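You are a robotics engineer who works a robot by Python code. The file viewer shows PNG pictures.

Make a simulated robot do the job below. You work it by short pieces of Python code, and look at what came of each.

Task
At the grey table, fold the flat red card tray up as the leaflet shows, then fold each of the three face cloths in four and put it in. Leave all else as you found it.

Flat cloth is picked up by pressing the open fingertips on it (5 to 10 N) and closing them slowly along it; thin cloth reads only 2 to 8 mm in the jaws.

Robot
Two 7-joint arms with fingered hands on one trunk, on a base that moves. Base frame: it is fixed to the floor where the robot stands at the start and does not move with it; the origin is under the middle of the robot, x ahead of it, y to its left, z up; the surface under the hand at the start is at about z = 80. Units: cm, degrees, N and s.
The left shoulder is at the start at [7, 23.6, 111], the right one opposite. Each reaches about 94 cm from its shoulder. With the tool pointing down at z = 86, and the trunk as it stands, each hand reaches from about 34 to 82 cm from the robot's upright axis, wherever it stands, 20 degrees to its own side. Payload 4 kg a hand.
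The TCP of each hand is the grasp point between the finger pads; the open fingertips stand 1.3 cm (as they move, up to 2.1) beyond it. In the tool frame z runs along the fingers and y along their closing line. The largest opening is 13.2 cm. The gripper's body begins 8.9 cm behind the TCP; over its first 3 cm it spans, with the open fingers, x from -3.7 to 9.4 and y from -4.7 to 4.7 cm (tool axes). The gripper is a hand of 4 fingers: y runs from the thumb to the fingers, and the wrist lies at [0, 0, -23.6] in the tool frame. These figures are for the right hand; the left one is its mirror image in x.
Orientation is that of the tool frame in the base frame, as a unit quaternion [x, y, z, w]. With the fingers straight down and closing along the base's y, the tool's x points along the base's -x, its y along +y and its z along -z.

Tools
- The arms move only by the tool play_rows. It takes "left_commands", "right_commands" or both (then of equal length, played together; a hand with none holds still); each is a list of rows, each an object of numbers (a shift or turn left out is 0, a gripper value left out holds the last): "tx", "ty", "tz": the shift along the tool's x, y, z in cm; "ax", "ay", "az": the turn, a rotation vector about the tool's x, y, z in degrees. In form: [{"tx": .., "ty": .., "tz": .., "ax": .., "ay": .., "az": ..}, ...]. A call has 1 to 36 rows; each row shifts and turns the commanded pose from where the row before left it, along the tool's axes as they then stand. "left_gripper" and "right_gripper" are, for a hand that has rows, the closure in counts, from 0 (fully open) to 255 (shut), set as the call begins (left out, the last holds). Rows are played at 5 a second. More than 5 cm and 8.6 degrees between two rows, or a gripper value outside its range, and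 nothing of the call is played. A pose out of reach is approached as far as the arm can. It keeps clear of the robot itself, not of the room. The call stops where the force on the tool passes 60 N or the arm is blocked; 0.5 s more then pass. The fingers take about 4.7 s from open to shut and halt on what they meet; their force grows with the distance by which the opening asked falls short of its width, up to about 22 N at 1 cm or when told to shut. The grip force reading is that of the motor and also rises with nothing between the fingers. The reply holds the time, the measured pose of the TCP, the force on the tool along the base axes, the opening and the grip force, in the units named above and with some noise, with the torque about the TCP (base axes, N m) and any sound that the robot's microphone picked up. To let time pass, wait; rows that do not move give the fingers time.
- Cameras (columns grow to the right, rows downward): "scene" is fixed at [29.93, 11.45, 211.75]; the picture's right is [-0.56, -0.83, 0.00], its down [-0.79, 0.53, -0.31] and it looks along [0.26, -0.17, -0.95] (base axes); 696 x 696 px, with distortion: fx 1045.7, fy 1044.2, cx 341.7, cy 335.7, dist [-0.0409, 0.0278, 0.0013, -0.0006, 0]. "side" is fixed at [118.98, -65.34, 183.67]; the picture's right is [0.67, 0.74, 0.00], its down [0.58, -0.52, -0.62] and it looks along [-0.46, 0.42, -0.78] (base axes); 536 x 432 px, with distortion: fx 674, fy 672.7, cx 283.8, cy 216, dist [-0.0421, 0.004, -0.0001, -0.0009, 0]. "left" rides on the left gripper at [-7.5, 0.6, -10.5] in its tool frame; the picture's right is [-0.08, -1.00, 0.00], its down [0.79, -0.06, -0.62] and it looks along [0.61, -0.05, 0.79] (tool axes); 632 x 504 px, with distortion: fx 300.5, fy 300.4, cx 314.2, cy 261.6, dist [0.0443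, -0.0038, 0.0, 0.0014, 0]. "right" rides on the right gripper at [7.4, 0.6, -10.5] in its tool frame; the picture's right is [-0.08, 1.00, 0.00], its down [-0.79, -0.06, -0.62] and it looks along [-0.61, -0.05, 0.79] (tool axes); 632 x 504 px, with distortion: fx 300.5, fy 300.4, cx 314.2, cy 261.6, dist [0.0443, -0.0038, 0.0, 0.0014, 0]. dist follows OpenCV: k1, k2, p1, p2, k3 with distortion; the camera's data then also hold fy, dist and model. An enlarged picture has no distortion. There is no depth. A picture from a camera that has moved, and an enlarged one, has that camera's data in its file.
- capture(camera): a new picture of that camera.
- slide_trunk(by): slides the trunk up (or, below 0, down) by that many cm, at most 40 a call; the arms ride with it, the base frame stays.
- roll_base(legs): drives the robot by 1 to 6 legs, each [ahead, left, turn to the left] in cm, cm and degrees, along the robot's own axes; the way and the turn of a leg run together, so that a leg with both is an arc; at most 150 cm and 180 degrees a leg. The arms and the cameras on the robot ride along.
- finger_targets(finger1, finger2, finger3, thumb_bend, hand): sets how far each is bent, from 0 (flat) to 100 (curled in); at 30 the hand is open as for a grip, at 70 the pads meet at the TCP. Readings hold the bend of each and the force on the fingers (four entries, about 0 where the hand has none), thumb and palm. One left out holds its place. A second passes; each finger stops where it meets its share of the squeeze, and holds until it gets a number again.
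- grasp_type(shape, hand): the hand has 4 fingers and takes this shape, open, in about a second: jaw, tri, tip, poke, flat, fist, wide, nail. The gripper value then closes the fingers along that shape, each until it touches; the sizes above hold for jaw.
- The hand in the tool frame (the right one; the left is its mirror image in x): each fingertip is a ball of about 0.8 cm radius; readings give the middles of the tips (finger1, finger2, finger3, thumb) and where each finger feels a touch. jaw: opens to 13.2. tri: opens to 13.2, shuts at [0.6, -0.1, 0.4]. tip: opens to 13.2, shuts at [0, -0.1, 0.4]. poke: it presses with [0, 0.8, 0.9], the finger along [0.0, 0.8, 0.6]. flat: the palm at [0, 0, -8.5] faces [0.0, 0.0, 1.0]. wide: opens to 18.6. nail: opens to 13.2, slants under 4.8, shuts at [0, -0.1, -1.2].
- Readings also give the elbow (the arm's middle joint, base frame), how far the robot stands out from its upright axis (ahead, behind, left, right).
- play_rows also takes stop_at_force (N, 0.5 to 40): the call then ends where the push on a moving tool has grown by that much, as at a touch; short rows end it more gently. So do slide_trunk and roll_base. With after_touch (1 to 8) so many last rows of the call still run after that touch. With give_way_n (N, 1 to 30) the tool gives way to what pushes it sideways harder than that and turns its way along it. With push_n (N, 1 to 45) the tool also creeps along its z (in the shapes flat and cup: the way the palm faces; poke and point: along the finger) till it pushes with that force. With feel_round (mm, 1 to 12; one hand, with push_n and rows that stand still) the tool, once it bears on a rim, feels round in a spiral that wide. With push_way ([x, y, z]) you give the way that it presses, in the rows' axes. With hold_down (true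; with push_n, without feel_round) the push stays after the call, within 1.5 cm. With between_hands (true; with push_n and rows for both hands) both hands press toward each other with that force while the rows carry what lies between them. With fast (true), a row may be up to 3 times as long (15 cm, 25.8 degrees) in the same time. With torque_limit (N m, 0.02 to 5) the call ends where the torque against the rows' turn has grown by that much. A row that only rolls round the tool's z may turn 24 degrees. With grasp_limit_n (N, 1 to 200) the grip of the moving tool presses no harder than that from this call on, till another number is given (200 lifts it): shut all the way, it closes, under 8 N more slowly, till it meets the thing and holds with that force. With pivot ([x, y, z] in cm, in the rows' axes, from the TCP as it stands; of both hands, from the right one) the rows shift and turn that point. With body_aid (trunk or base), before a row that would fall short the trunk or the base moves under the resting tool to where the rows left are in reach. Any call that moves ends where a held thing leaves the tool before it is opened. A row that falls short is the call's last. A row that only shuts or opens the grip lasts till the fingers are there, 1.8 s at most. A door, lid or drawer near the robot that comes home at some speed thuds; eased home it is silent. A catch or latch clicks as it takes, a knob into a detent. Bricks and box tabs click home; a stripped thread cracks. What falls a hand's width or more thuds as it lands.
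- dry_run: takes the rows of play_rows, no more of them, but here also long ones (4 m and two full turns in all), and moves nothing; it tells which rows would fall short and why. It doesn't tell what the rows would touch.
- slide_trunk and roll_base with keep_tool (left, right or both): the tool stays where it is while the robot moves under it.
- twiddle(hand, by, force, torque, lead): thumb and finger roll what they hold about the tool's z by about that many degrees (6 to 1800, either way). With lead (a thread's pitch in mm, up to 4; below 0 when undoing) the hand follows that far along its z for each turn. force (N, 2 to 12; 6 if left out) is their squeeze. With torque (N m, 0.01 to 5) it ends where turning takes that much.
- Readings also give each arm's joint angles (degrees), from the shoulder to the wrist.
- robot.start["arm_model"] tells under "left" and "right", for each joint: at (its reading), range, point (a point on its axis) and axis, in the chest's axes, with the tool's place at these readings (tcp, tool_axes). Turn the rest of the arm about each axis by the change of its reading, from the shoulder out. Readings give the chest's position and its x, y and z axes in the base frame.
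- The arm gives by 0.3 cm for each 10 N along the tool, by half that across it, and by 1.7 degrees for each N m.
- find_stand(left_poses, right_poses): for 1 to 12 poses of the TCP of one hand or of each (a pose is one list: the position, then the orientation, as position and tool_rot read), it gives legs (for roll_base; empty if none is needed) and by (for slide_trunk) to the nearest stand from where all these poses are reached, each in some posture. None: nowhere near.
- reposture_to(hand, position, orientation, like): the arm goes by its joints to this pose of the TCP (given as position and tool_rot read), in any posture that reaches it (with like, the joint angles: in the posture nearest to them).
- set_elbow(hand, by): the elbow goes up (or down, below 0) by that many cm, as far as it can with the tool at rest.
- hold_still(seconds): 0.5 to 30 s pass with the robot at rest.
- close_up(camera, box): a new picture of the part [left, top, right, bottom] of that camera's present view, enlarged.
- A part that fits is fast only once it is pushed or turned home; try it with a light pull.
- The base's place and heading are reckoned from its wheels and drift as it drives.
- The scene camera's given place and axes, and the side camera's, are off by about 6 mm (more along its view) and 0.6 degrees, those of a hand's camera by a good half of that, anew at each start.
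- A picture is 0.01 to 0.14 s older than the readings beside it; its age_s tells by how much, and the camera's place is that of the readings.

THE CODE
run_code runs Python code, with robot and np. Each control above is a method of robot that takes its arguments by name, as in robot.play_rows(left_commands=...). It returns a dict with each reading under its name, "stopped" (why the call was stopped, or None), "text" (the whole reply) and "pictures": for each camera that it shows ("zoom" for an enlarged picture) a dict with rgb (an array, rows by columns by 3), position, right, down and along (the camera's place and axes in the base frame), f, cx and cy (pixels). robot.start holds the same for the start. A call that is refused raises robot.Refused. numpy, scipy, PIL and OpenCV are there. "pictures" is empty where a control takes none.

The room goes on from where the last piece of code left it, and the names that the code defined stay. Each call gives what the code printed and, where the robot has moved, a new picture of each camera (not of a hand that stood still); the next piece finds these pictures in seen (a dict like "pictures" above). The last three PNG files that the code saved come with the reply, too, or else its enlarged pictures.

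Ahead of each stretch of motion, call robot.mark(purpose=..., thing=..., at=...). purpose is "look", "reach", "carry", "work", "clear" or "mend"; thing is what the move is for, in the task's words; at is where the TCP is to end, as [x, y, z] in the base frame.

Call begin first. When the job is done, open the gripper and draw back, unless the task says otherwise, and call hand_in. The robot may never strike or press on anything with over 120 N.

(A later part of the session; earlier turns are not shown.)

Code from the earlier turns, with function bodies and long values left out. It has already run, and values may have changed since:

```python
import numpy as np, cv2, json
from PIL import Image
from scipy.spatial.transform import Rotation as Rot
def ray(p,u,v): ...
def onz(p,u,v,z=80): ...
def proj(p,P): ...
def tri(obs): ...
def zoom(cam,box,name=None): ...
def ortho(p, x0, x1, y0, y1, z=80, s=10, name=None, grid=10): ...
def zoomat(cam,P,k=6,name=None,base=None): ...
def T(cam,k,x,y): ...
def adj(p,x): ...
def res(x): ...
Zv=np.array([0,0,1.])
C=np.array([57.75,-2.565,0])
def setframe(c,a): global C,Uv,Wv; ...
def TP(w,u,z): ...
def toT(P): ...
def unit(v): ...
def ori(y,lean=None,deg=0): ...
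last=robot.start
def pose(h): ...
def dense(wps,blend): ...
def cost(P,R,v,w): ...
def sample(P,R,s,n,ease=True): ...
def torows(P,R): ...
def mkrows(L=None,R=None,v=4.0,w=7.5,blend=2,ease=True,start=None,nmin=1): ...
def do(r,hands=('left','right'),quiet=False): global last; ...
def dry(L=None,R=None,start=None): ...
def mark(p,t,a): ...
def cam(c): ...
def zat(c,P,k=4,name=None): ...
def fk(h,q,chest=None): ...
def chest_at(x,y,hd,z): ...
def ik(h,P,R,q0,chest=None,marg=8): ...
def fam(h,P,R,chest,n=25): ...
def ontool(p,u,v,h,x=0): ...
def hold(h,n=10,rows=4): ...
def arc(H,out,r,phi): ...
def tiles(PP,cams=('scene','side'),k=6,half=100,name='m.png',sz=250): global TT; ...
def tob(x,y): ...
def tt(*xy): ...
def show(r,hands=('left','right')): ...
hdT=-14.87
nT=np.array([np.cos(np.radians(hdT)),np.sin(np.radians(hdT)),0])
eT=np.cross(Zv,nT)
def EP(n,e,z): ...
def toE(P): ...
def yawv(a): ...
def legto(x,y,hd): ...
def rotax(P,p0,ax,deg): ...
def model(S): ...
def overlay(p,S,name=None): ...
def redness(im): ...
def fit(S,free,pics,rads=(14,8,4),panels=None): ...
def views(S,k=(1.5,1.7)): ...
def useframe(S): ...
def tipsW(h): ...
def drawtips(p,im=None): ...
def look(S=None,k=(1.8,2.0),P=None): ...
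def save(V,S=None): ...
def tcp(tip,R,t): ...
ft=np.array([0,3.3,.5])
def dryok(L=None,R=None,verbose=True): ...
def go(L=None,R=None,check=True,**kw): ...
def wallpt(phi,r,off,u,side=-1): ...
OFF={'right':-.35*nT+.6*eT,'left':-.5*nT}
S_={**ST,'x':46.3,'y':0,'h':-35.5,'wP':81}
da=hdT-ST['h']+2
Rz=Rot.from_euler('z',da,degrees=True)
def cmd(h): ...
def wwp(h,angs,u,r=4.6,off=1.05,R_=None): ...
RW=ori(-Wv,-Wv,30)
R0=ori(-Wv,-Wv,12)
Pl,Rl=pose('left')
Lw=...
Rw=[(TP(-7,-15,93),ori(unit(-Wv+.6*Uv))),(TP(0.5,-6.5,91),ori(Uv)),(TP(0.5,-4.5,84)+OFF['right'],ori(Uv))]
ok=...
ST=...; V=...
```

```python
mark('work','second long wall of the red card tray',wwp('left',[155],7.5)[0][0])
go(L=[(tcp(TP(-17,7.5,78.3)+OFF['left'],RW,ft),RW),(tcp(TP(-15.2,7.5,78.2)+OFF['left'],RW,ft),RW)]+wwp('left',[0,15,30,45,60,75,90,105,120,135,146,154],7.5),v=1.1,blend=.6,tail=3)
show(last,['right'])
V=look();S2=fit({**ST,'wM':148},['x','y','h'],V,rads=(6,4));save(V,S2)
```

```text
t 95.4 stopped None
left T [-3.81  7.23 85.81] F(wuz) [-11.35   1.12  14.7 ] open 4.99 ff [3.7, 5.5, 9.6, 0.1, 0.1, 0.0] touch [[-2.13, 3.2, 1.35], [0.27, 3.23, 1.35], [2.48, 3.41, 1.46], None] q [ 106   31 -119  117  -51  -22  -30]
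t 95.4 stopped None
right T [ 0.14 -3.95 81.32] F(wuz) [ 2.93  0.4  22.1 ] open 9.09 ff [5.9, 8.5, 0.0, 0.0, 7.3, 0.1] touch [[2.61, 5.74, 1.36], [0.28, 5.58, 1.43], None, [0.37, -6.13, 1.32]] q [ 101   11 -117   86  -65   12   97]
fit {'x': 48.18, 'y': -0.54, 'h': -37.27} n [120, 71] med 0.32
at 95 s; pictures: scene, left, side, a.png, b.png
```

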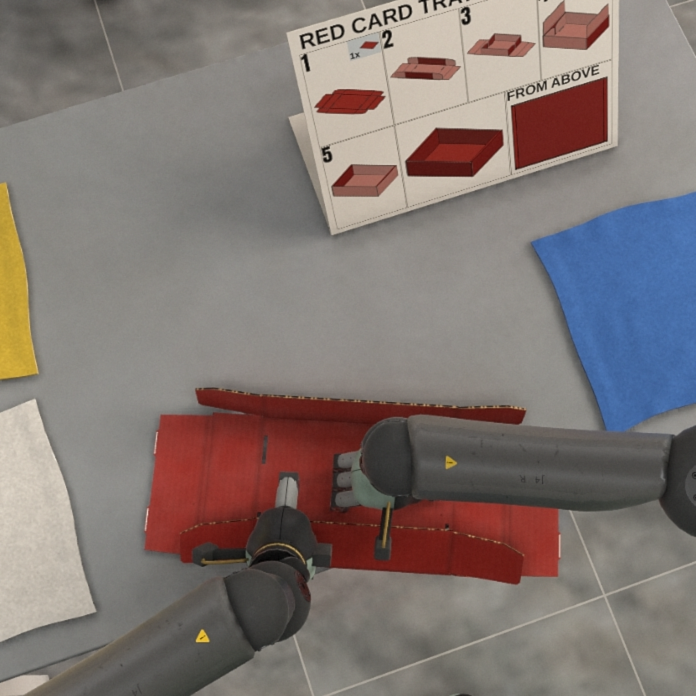

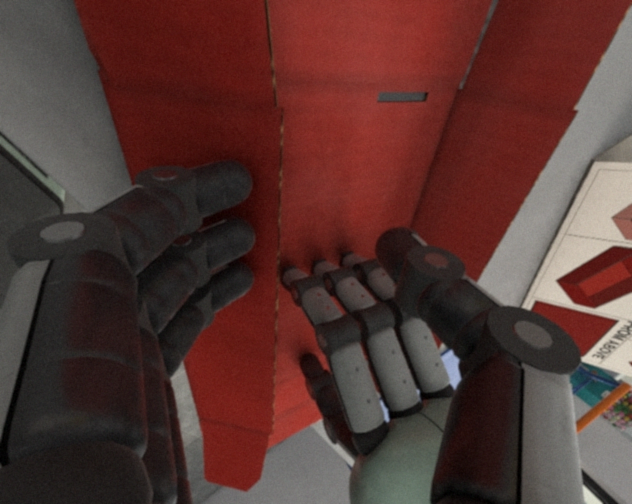

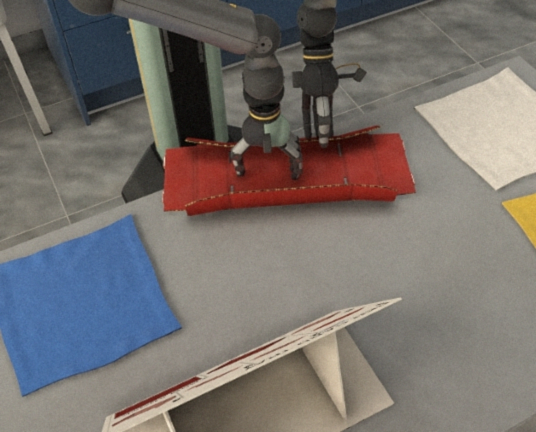

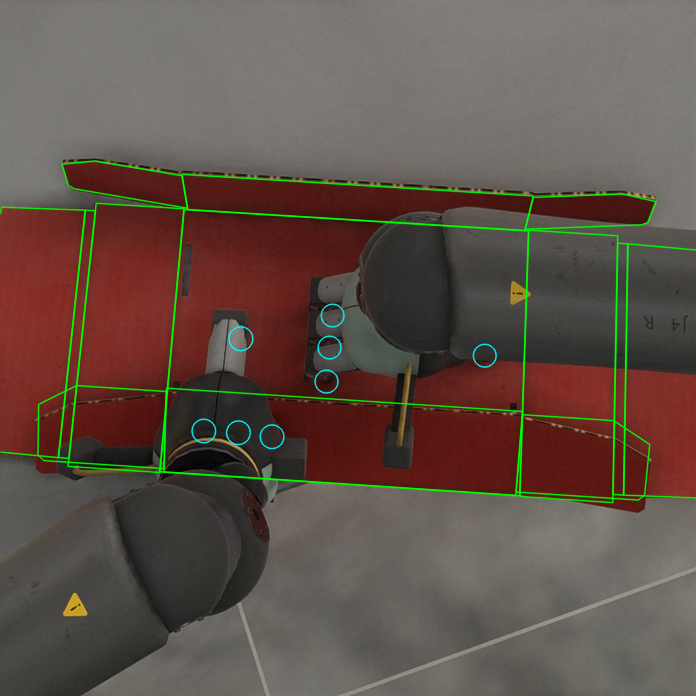

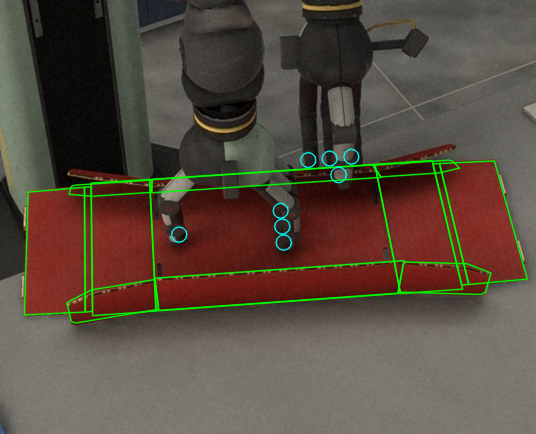

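```python
ST=S2;ST['wM']=80;useframe(ST)
def leanv(dw,du): 
    v=dw*Wv+du*Uv;return v,np.linalg.norm(v)
tt_=np.array([0,-7.58,.4])
def earpt(th,a,b,r=5.5,off=1.05,z=83.5,hw=9.9):
    t=np.radians(th);return TP(a*(hw-r*np.sin(t)+off*np.cos(t)),b*(12.13+r*np.cos(t)+off*np.sin(t)),z)
RE=ori(-Wv,*leanv(21,10))
def ewp(h,ths,a,b,R_,**k): return [(tcp(earpt(t,a,b,**k)+OFF[h],R_,tt_),R_) for t in ths]
back=wwp('left',[135,115,95,78],7.5)
nxt=[(back[-1][0]+Zv*3.5,ori(-Wv,-Wv,22)),(tcp(TP(-11,16,90),ori(-Wv,*leanv(10,6)),tt_),ori(-Wv,*leanv(10,6))),(tcp(TP(-14.3,17.6,87)+OFF['left'],RE,tt_),RE),(tcp(TP(-14,17.6,83.5)+OFF['left'],RE,tt_),RE)]
ok=dryok(L=back+nxt+ewp('left',[0,60,120,165],-1,1,RE)+[(tcp(TP(13.5,17.6,88),RE,tt_),RE)]+ewp('left',[0,60,120,165],1,1,RE));print(ok)
mark('clear','second long wall of the red card tray',back[-1][0])
go(L=back+nxt[:1],v=1.5,blend=.6,start={'left':cmd('left')},quiet=True)
if ok:
    mark('reach','near left ear of the red card tray',nxt[-1][0])
    go(L=nxt[1:],v=2.2,w=5.5,left_gripper=0)
V=look();ST=fit({**ST,'eMM':-4,'eMP':-4},['x','y','h','wP','wM','eMM','eMP'],V,rads=(10,6,4));useframe(ST);save(V,ST);print([toT(t) for t in tipsW('left')])
```

```text
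['left hand would fall short: row 13, 14, 15, 16, 17 (row 13: joint 3 at its end (1 is at the shoulder); short by 11.1 cm and 0.0 degrees; the last pose is in reach with the trunk moved by -15.0 cm; with body_aid the robot looks for a place from which the rows are in reach)']
False
fit {'x': 48.15, 'y': -0.53, 'h': -37.28, 'wP': 80.26, 'wM': 75.14, 'eMM': 0.12, 'eMP': -0.27} n [90, 99] med 0.5
[array([-11.98,   9.71,  87.64]), array([-11.96,   7.32,  87.65]), array([-11.92,   5.08,  87.57]), array([-5.7 ,  7.47, 90.37])]
at 98 s; pictures: scene, left, side, a.png, b.png
```

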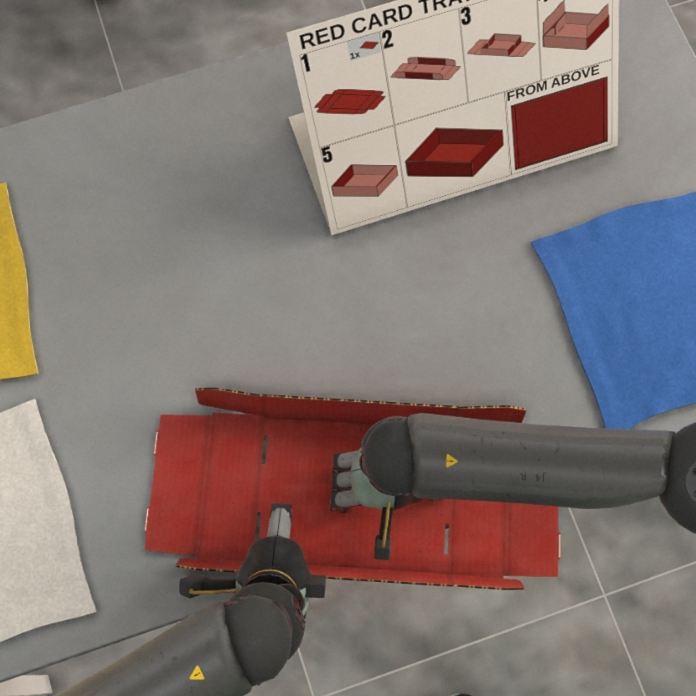

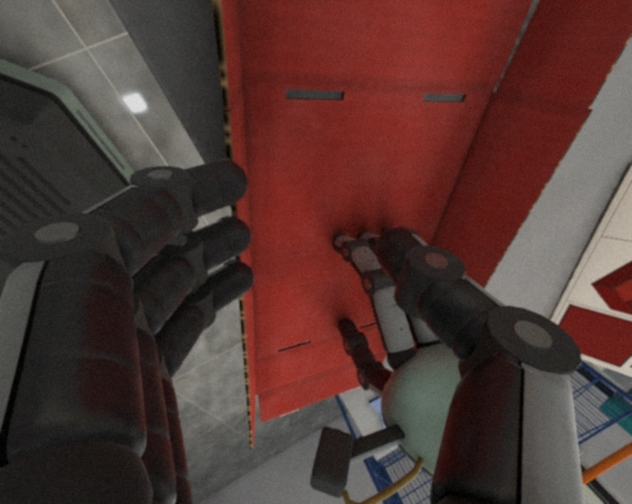

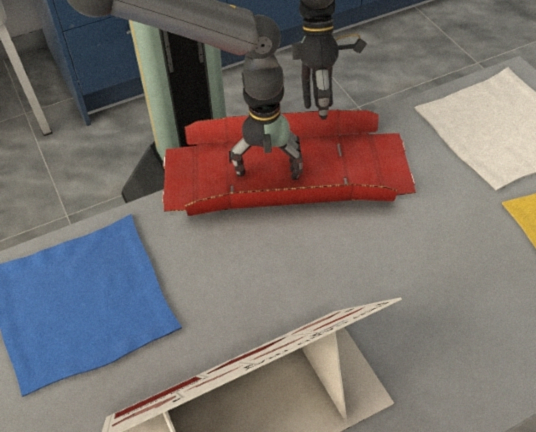

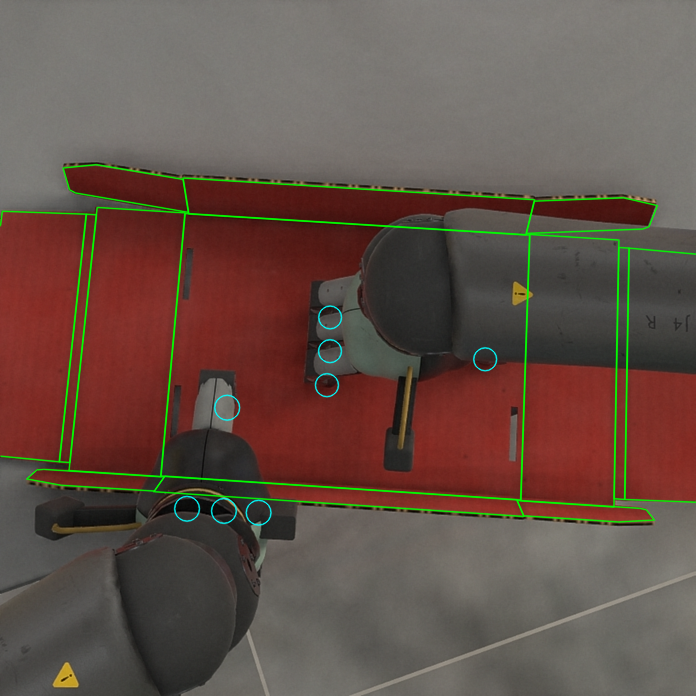

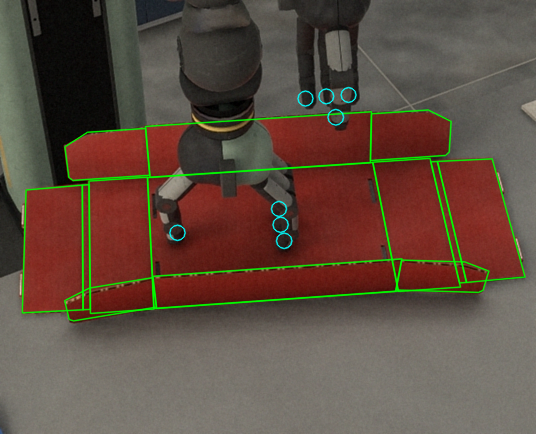

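```python
RE=ori(Uv)
nxt=[(TP(-12,17,91),ori(unit(-Wv+Uv),-Wv,8)),(tcp(TP(-14,17.6,89.5)+OFF['left'],RE,tt_),RE),(tcp(TP(-13.6,17.6,83.5)+OFF['left'],RE,tt_),RE)]
ok=dryok(L=nxt+ewp('left',[0,60,120,165],-1,1,RE)+[(tcp(TP(13.5,17.6,88),RE,tt_),RE)]+ewp('left',[0,60,120,165],1,1,RE));print(ok)
if ok:
    mark('reach','near left ear of the red card tray',nxt[-1][0])
    go(L=nxt,v=2.2,w=7,left_gripper=0)
    print([toT(t) for t in tipsW('left')])
    mark('work','near left ear of the red card tray',ewp('left',[160],-1,1,RE)[0][0])
    go(L=ewp('left',range(0,161,16),-1,1,RE),v=1.3,blend=.5,tail=2)
    V=look();S2=fit({**ST,'eMP':150,'wM':70},['x','y','h'],V,rads=(6,4));save(V,S2);Image.fromarray(overlay(cam('left'),S2)).save('c.png')
```

```text
['left hand would fall short: row 8, 9, 10 (row 8: joint 3 at its end (1 is at the shoulder); short by 6.6 cm and 0.0 degrees; another posture of the arm reaches the last pose; with body_aid the robot looks for a place from which the rows are in reach)']
False
at 98 s; pictures: scene, side
```

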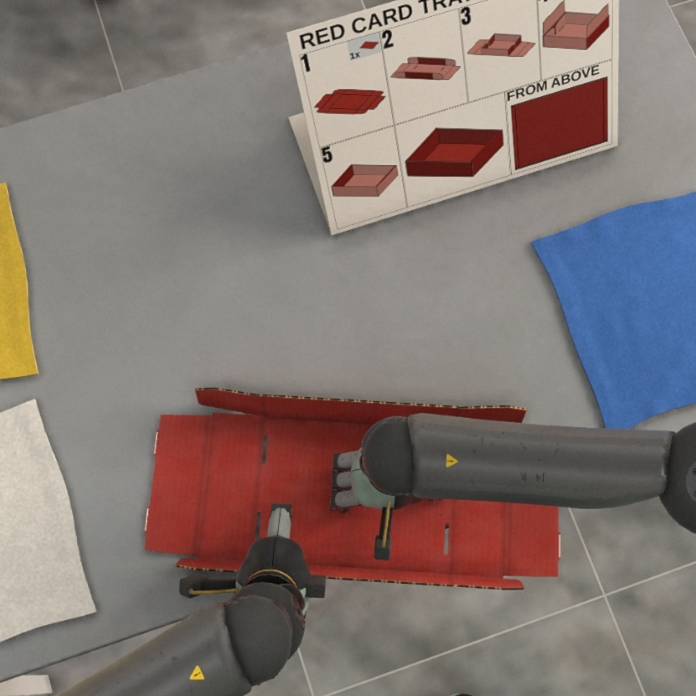

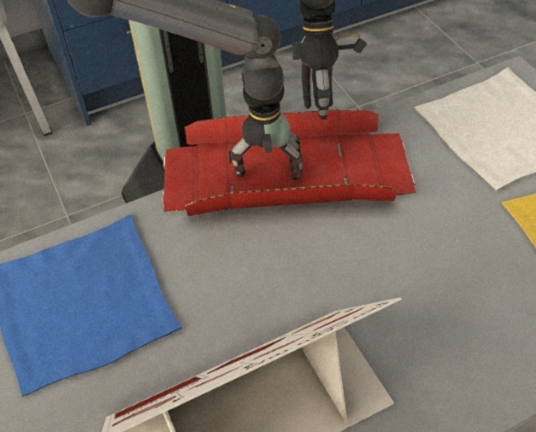

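```python
def slideto(h,cnew,hnew,push=9,extra=1.0,v=1.0,w=5):
    P,R=pose(h);da=(hnew-ST['h']);c0=C.copy();wp=[]
    for f in np.linspace(0,1,5)[1:]:
        Rz=Rot.from_euler('z',da*f,degrees=True);Rz2=Rot.from_euler('z',da*f*extra,degrees=True)
        wp.append((c0+(np.array([cnew[0],cnew[1],0])-c0)*f+Rz.apply(P-c0)+Zv*.4,Rz2*R))
    wp=[(P+Zv*.4,R)]+wp
    way=R.inv().apply(-Zv)
    return go(**{h[0].upper():wp},v=v,w=w,blend=0,push_n=push,push_way=[float(a) for a in way])
mark('carry','red card tray',EP(5.3,-4.5,81.3))
slideto('right',EP(5.3,-0.3,0),hdT,extra=1.15)
hold('right',22,3)
S_={**ST,'x':EP(5.5,0,0)[0],'y':EP(5.5,0,0)[1],'h':hdT}
V=look(S_);ST=fit(S_,['x','y','h'],V,rads=(24,12,6,4));useframe(ST);save(V,ST);print(toE(C))
```

```text
t 100.3 stopped None
right T [-0.78 -4.61 81.36] F(wuz) [-0.53  0.86  8.8 ] open 9.02 ff [3.6, 1.6, 1.2, 0.0, 2.3, 0.1] touch [[2.28, 5.4, 1.4], [-0.02, 5.64, 1.35], [-2.32, 5.7, 1.34], [0.01, -6.13, 1.28]] q [ 103   11 -120   89  -62   14   74]
t 101.6 stopped None
right T [-0.75 -4.61 81.34] F(wuz) [-0.38 -3.3  23.  ] open 8.98 ff [7.7, 7.7, 5.6, 0.0, 1.7, 0.0] touch [[2.32, 5.47, 1.45], [0.11, 5.61, 1.41], [-2.21, 5.7, 1.37], [0.12, -6.12, 1.23]] q [ 103   11 -120   88  -62   14   73]
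fit {'x': 45.57, 'y': -0.35, 'h': -18.24} n [11, 20] med 1.6
[ 5.03 -0.9   0.  ]
at 102 s; pictures: scene, right, side, a.png, b.png
```

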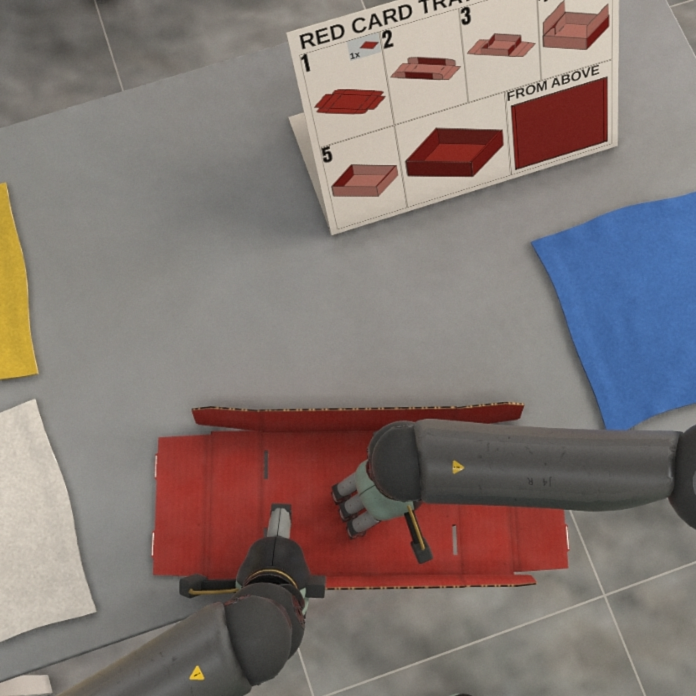

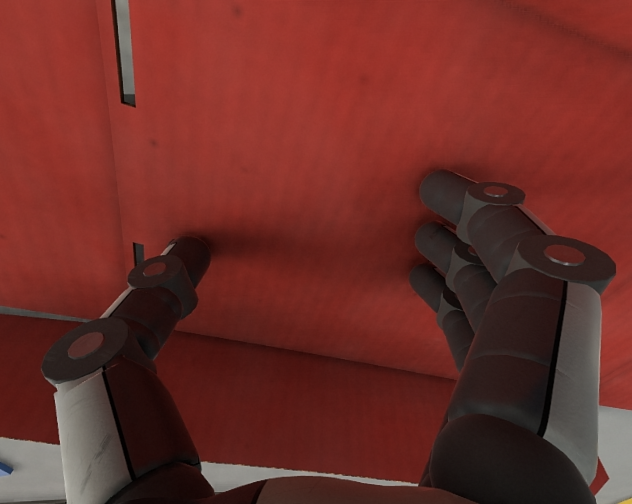

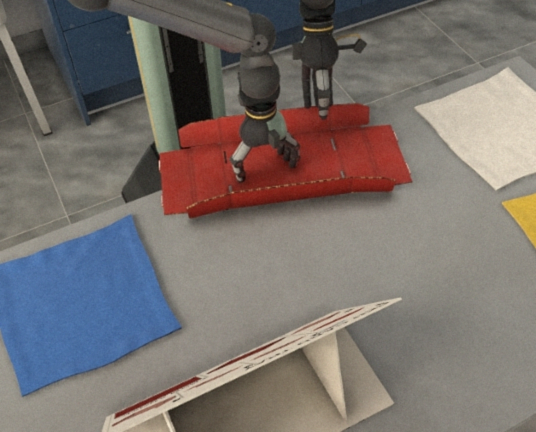

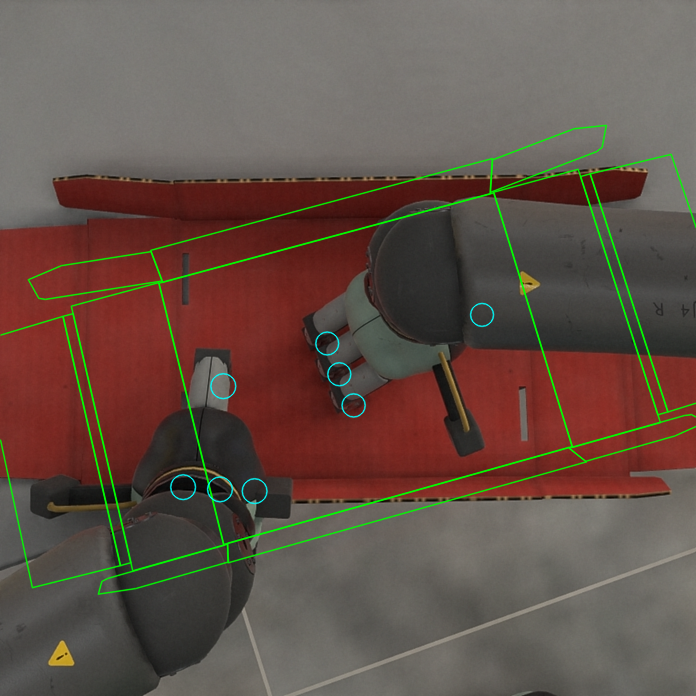

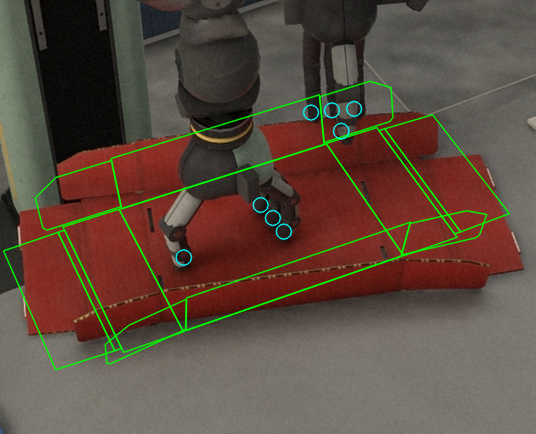

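```python
ST=fit({**ST,'x':45.9,'y':-0.3,'h':-33},['x','y','h'],V,rads=(24,12,6,4));useframe(ST);print(toE(C),toT(pose('right')[0]))
RE=ori(Uv)
Lw=[(TP(-4,14,91),ori(unit(-Wv+Uv),-Wv,8)),(TP(0.5,15.5,89.5)+OFF['left'],RE),(TP(0.5,15.5,82)+OFF['left'],RE)]
mark('reach','left end flap of the red card tray',Lw[-1][0])
go(L=Lw,v=2.2,w=7,left_gripper=0,tail=1)
go(L=[(TP(0.5,15.5,81.3)+OFF['left'],RE)],v=.35,ease=False,push_n=7,tail=2)
def slide2(cnew,hnew,push=7,v=1.0,w=3):
    da=(hnew-ST['h']);c0=C.copy();W={};st={}
    for h in('left','right'):
        P,R=pose(h);st[h]=(P,R);W[h]=[]
        for f in np.linspace(0,1,5)[1:]:
            Rz=Rot.from_euler('z',da*f,degrees=True)
            W[h].append((c0+(np.array([cnew[0],cnew[1],0])-c0)*f+Rz.apply(P-c0),Rz*R))
    return go(L=W['left'],R=W['right'],v=v,w=w,blend=0,push_n=push)
mark('carry','red card tray',EP(5.5,15,81.3))
slide2(EP(5.4,-0.5,0),hdT+.5,push=8)
S_={**ST,'x':EP(5.5,-.5,0)[0],'y':EP(5.5,-.5,0)[1],'h':hdT}
V=look(S_);ST=fit(S_,['x','y','h'],V,rads=(24,12,6,4));useframe(ST);save(V,ST);print(toE(C),toT(pose('right')[0]),toT(pose('left')[0]))
```

```text
fit {'x': 46.98, 'y': -0.46, 'h': -32.79} n [93, 94] med 0.5
[ 6.43 -0.64  0.  ] [-0.08 -3.97 81.34]
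t 105.9 stopped None
left T [ 0.16 15.34 82.  ] F(wuz) [ 0.06  0.28 -0.2 ] open 13.18 ff [0.1, 0.0, 0.1, 0.0, 0.0, 0.1] touch None q [ 106   17 -128   80  -59   20 -134]
t 107.4 stopped None
left T [ 0.08 15.36 81.19] F(wuz) [-0.28 -0.3   7.1 ] open 13.07 ff [0.4, 1.6, 1.4, 0.1, 4.0, 0.0] touch [None, [0.06, 7.36, 1.24], [2.27, 7.39, 1.26], [-0.06, -7.76, 1.12]] q [ 105   16 -128   80  -59   19 -134]
t 109.7 stopped None
left T [-5.62 14.44 81.26] F(wuz) [3.21 1.48 7.2 ] open 13.15 ff [0.8, 1.4, 1.7, 0.0, 3.9, 0.1] touch [[-2.35, 7.26, 1.2], [-0.04, 7.39, 1.22], [2.31, 7.39, 1.17], [0.0, -7.63, 1.11]] q [ 106   24 -123   96  -63   11 -110]
right T [ 0.12 -4.03 81.4 ] F(wuz) [-0.95 -0.73  7.5 ] open 8.94 ff [0.3, 1.8, 3.9, 0.0, 2.1, 0.0] touch [[1.8, 5.74, 1.41], [-0.24, 5.62, 1.4], [-2.53, 5.56, 1.47], [-0.29, -5.91, 1.4]] q [ 105   10 -122   88  -60   16   55]
fit {'x': 45.56, 'y': -0.02, 'h': -21.99} n [111, 77] med 0.51
[ 4.95 -0.58  0.  ] [ 0.84 -3.86 81.4 ] [-1.33 15.36 81.26]
at 110 s; pictures: scene, right, left, side, a.png, b.png
```

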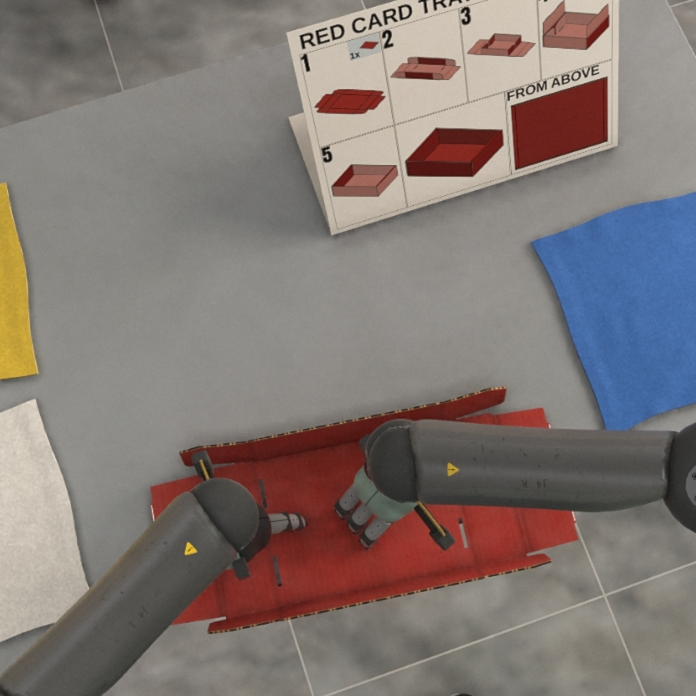

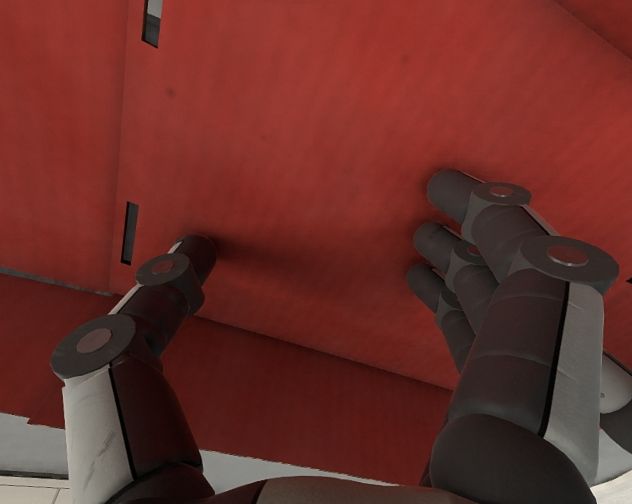

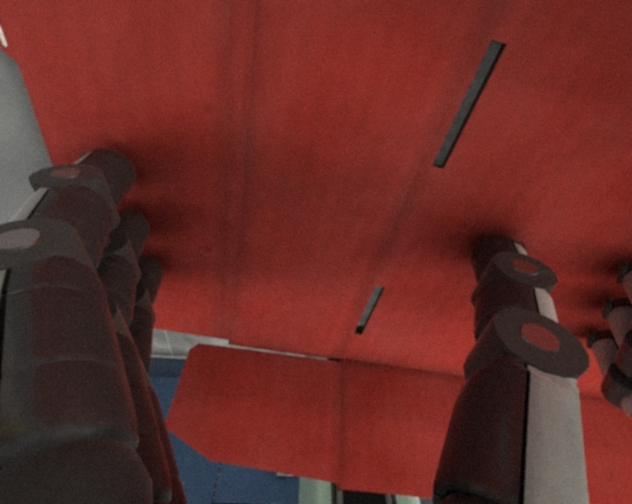

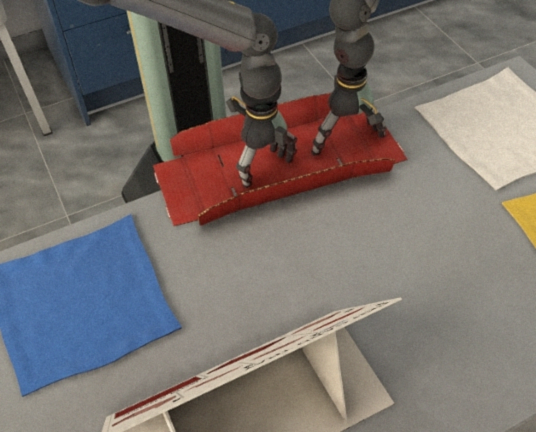

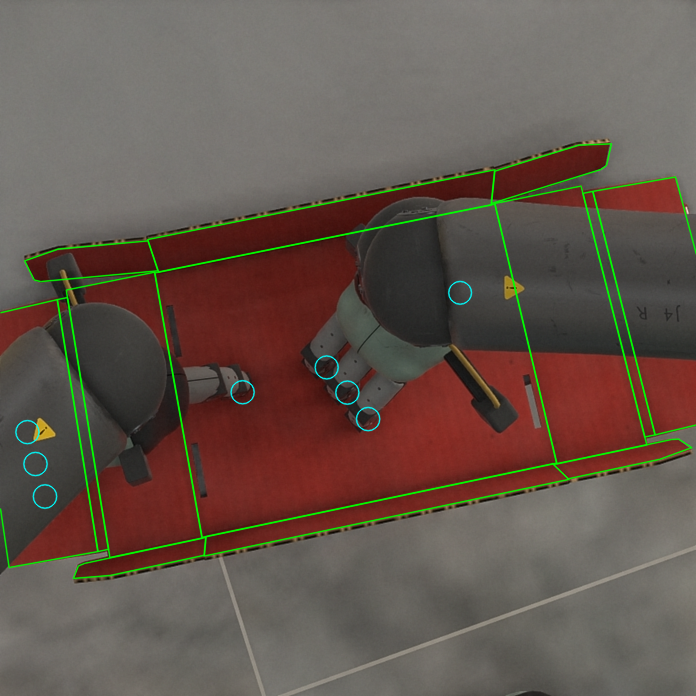

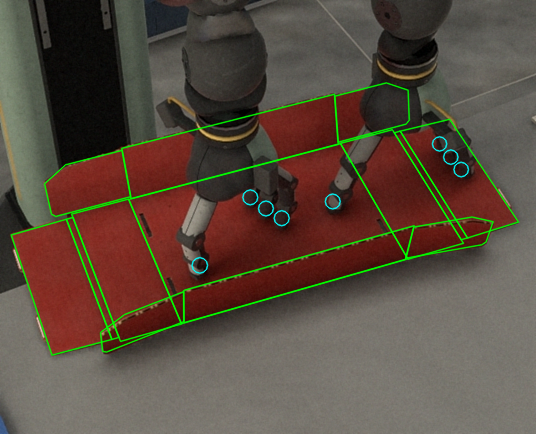

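```python
mark('carry','red card tray',EP(3,15,81.3))
slide2(EP(5.7,-0.5,0),ST['h']+11,push=6)
S_={**ST,'x':EP(5.5,-.5,0)[0],'y':EP(5.5,-.5,0)[1],'h':hdT}
V=look(S_);ST=fit(S_,['x','y','h'],V,rads=(24,12,6,4));useframe(ST);save(V,ST);print(toE(C),[toT(t) for t in tipsW('right')],toT(pose('left')[0]))
```

```text
t 111.2 stopped None
left T [-3.47 15.1  81.31] F(wuz) [3.17 0.42 5.2 ] open 13.1 ff [0.3, 1.7, 1.0, 0.1, 2.3, 0.0] touch [None, [0.02, 7.27, 1.15], [2.27, 7.4, 1.21], [-0.03, -7.51, 1.18]] q [ 105   27 -121  100  -64    8  -96]
right T [ 2.2  -3.5  81.32] F(wuz) [-1.24 -0.93  5.8 ] open 9.06 ff [1.5, 2.0, 2.2, 0.1, 0.0, 0.0] touch [[2.15, 5.62, 1.38], [-0.22, 5.62, 1.43], [-2.48, 5.94, 1.29], None] q [ 106    8 -124   85  -59   19   44]
fit {'x': 45.61, 'y': 0.13, 'h': -17.82} n [117, 74] med 0.51
[ 4.96 -0.42  0.  ] [array([-3.12, -1.02, 80.8 ]), array([-1.26,  0.45, 80.9 ]), array([ 0.5 ,  2.03, 80.88]), array([ 5.19, -8.32, 80.99])] [-2.36 15.15 81.31]
at 111 s; pictures: scene, right, left, side, a.png, b.png
```

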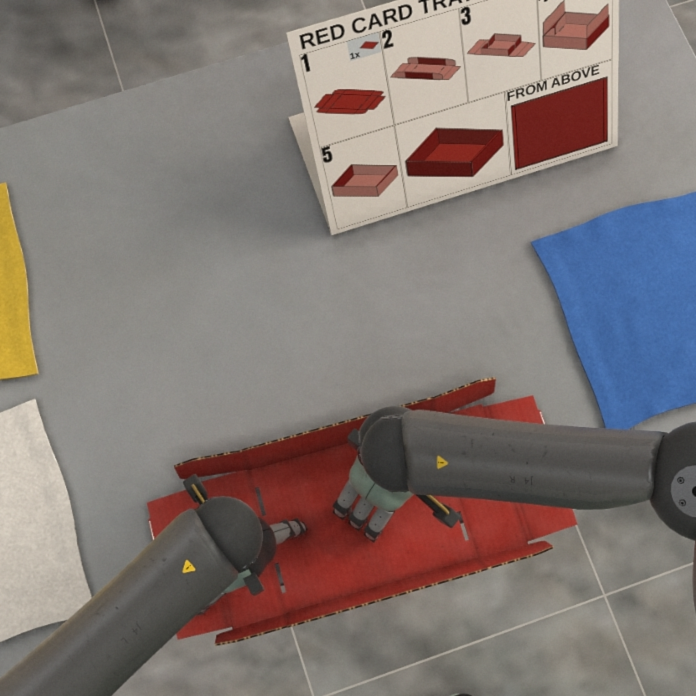

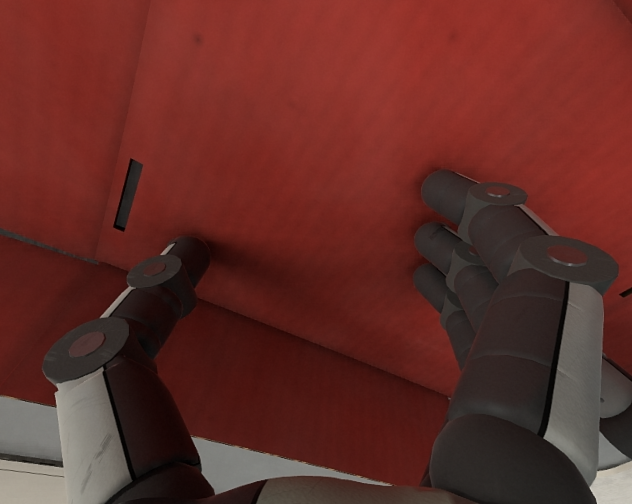

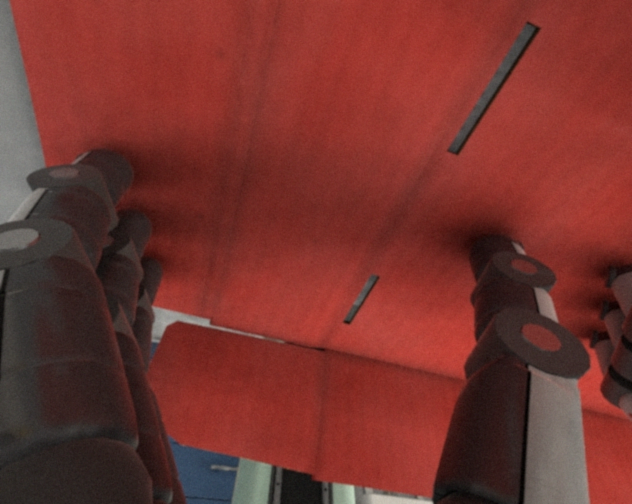

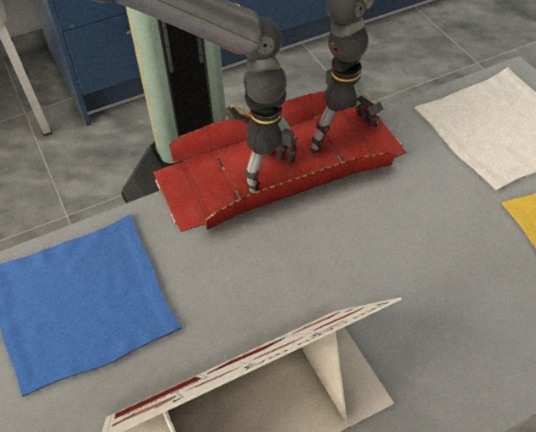

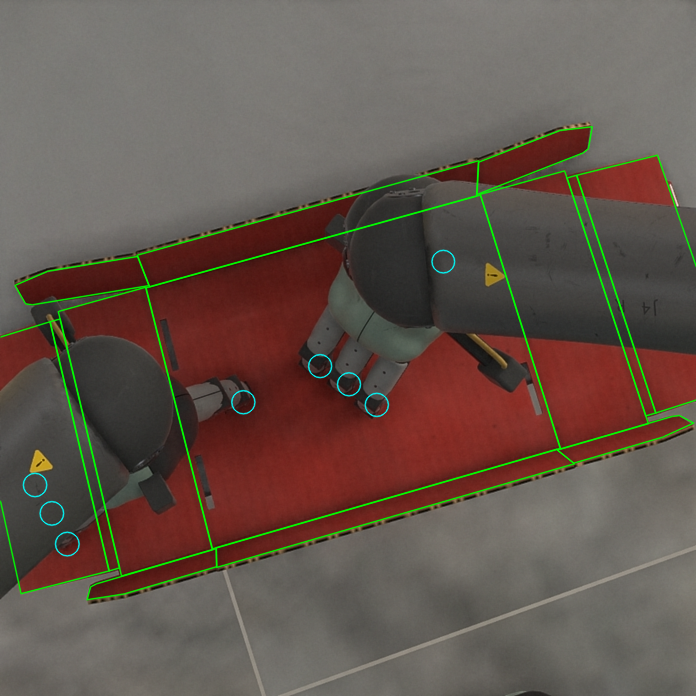

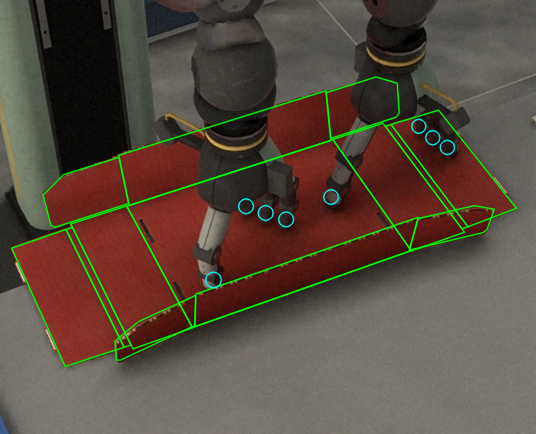

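```python
hold('right',20,3)
RE=ori(Uv);OFF['left']=-.4*nT-.3*eT
Pl,Rl=pose('left')
nxt=[(Pl+Zv*5,Rl),(tcp(TP(-7,13,89.3)+OFF['left'],RE,tt_),RE),(tcp(TP(-13.6,17.6,89.3)+OFF['left'],RE,tt_),RE),(tcp(TP(-13.4,17.6,83.5)+OFF['left'],RE,tt_),RE)]
ok=dryok(L=nxt+ewp('left',[0,60,120,165],-1,1,RE)+[(tcp(TP(13.2,17.6,88),RE,tt_),RE)]+ewp('left',[0,60,120,165],1,1,RE));print(ok)
if ok:
    mark('reach','near left ear of the red card tray',nxt[-1][0])
    go(L=nxt,v=2.5,w=7,blend=1.2,start={'left':cmd('left')},quiet=True)
    print([toT(t) for t in tipsW('left')])
    mark('work','near left ear of the red card tray',ewp('left',[160],-1,1,RE)[0][0])
    go(L=ewp('left',range(0,161,16),-1,1,RE,hw=10.1),v=1.4,blend=.5,tail=2)
    V=look();S2=fit({**ST,'eMP':150,'wM':70},['x','y','h'],V,rads=(6,4));save(V,S2);Image.fromarray(overlay(cam('left'),S2)).save('c.png')
```

```text
t 112.3 stopped None
right T [ 1.96 -3.75 81.31] F(wuz) [-3.79 -2.58 21.2 ] open 9.1 ff [0.3, 9.6, 5.1, 0.1, 5.9, 0.1] touch [None, [-0.04, 5.56, 1.47], [-2.4, 5.74, 1.38], [-0.15, -6.17, 1.28]] q [ 105    8 -124   84  -59   19   43]
True
[array([-11.63,  32.19,  83.35]), array([-13.88,  32.31,  83.27]), array([-16.24,  32.25,  83.39]), array([-13.93,  17.31,  83.48])]
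t 118.9 stopped None
left T [-7.61 14.47 83.98] F(wuz) [0.6  0.09 0.2 ] open 13.17 ff [0.1, 0.1, 0.0, 0.1, 0.4, 0.0] touch [None, None, None, [0.57, -8.47, 0.95]] q [ 108   30 -118  113  -67    7 -103]
fit {'x': 45.66, 'y': 0.16, 'h': -17.7} n [109, 99] med 0.5
at 119 s; pictures: scene, left, side, a.png, b.png, c.png
```

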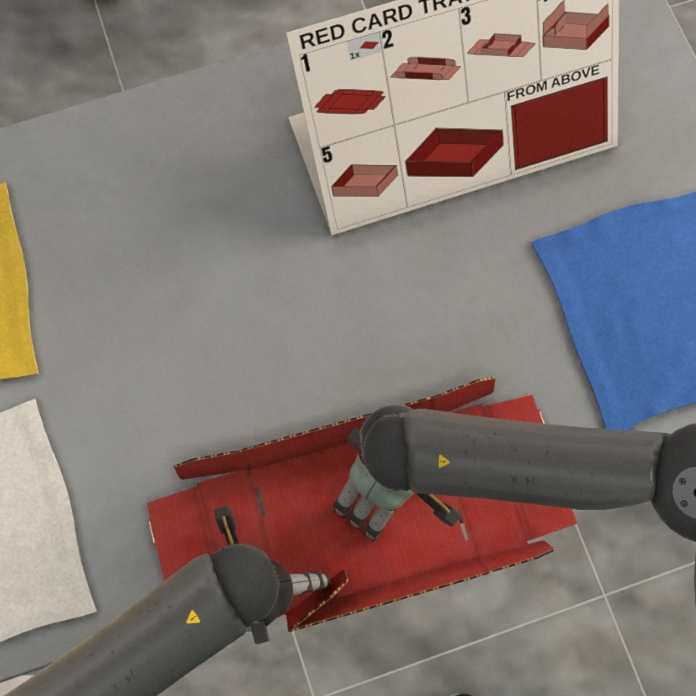

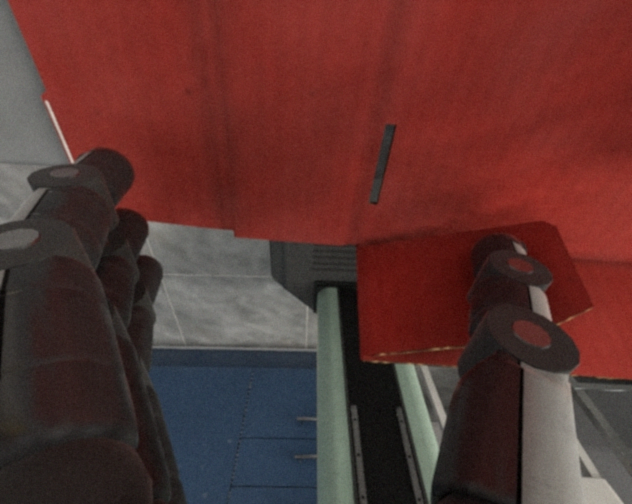

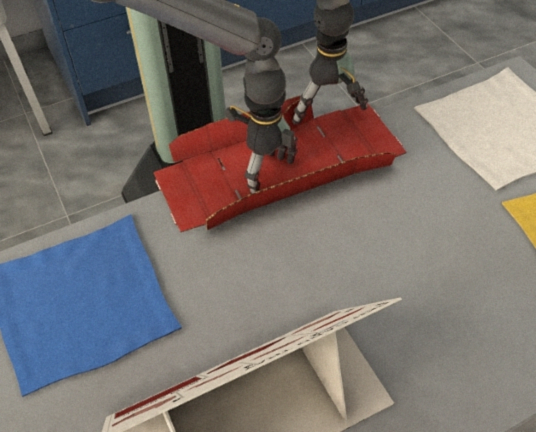

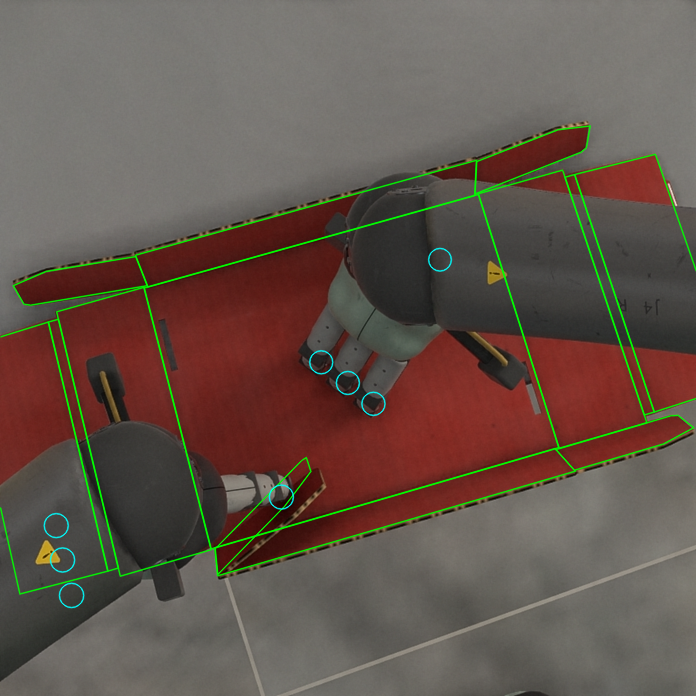

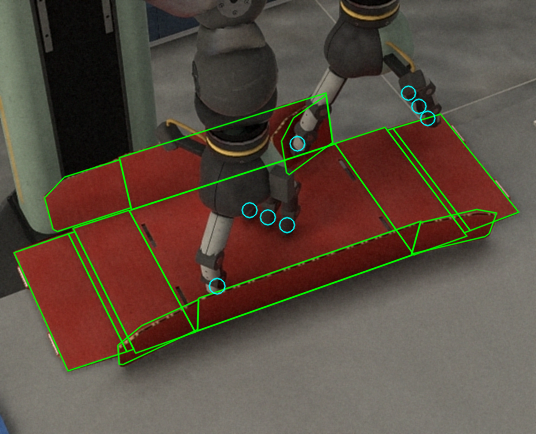

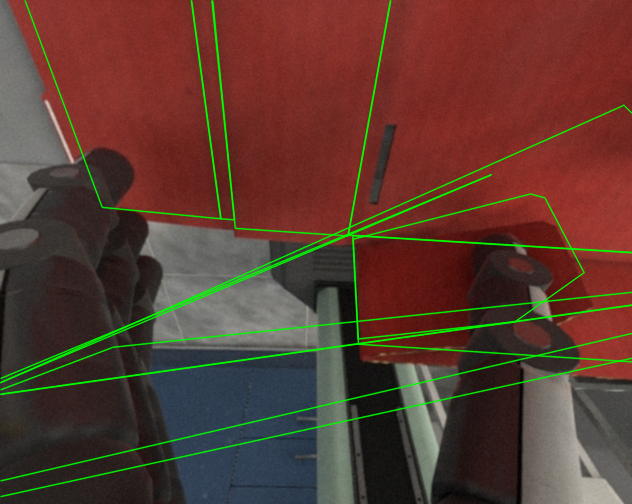

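```python
nxt=[(tcp(TP(-1,19,88.8)+OFF['left'],RE,tt_),RE),(tcp(TP(13.2,17.6,88.8)+OFF['left'],RE,tt_),RE),(tcp(TP(13.2,17.6,83.5)+OFF['left'],RE,tt_),RE)]
mark('reach','far left ear of the red card tray',nxt[-1][0])
go(L=ewp('left',[140,120,100,80,62],-1,1,RE,hw=10.1)+nxt,v=2.3,blend=1)
V=look();ST=fit({**ST,'eMP':85,'wM':74},['x','y','h','eMP','wM'],V,rads=(14,8,4));save(V,ST)
```

```text
t 123.5 stopped None
left T [12.86 24.9  83.89] F(wuz) [-0.03  0.1   0.  ] open 13.17 ff [0.1, 0.0, 0.0, 0.2, 0.0, 0.0] touch None q [ 102   17 -130   55  -66   30 -142]
fit {'x': 45.68, 'y': 0.17, 'h': -17.67, 'eMP': 81.31, 'wM': 69.43} n [122, 94] med 0.49
at 124 s; pictures: scene, left, side, a.png, b.png
```

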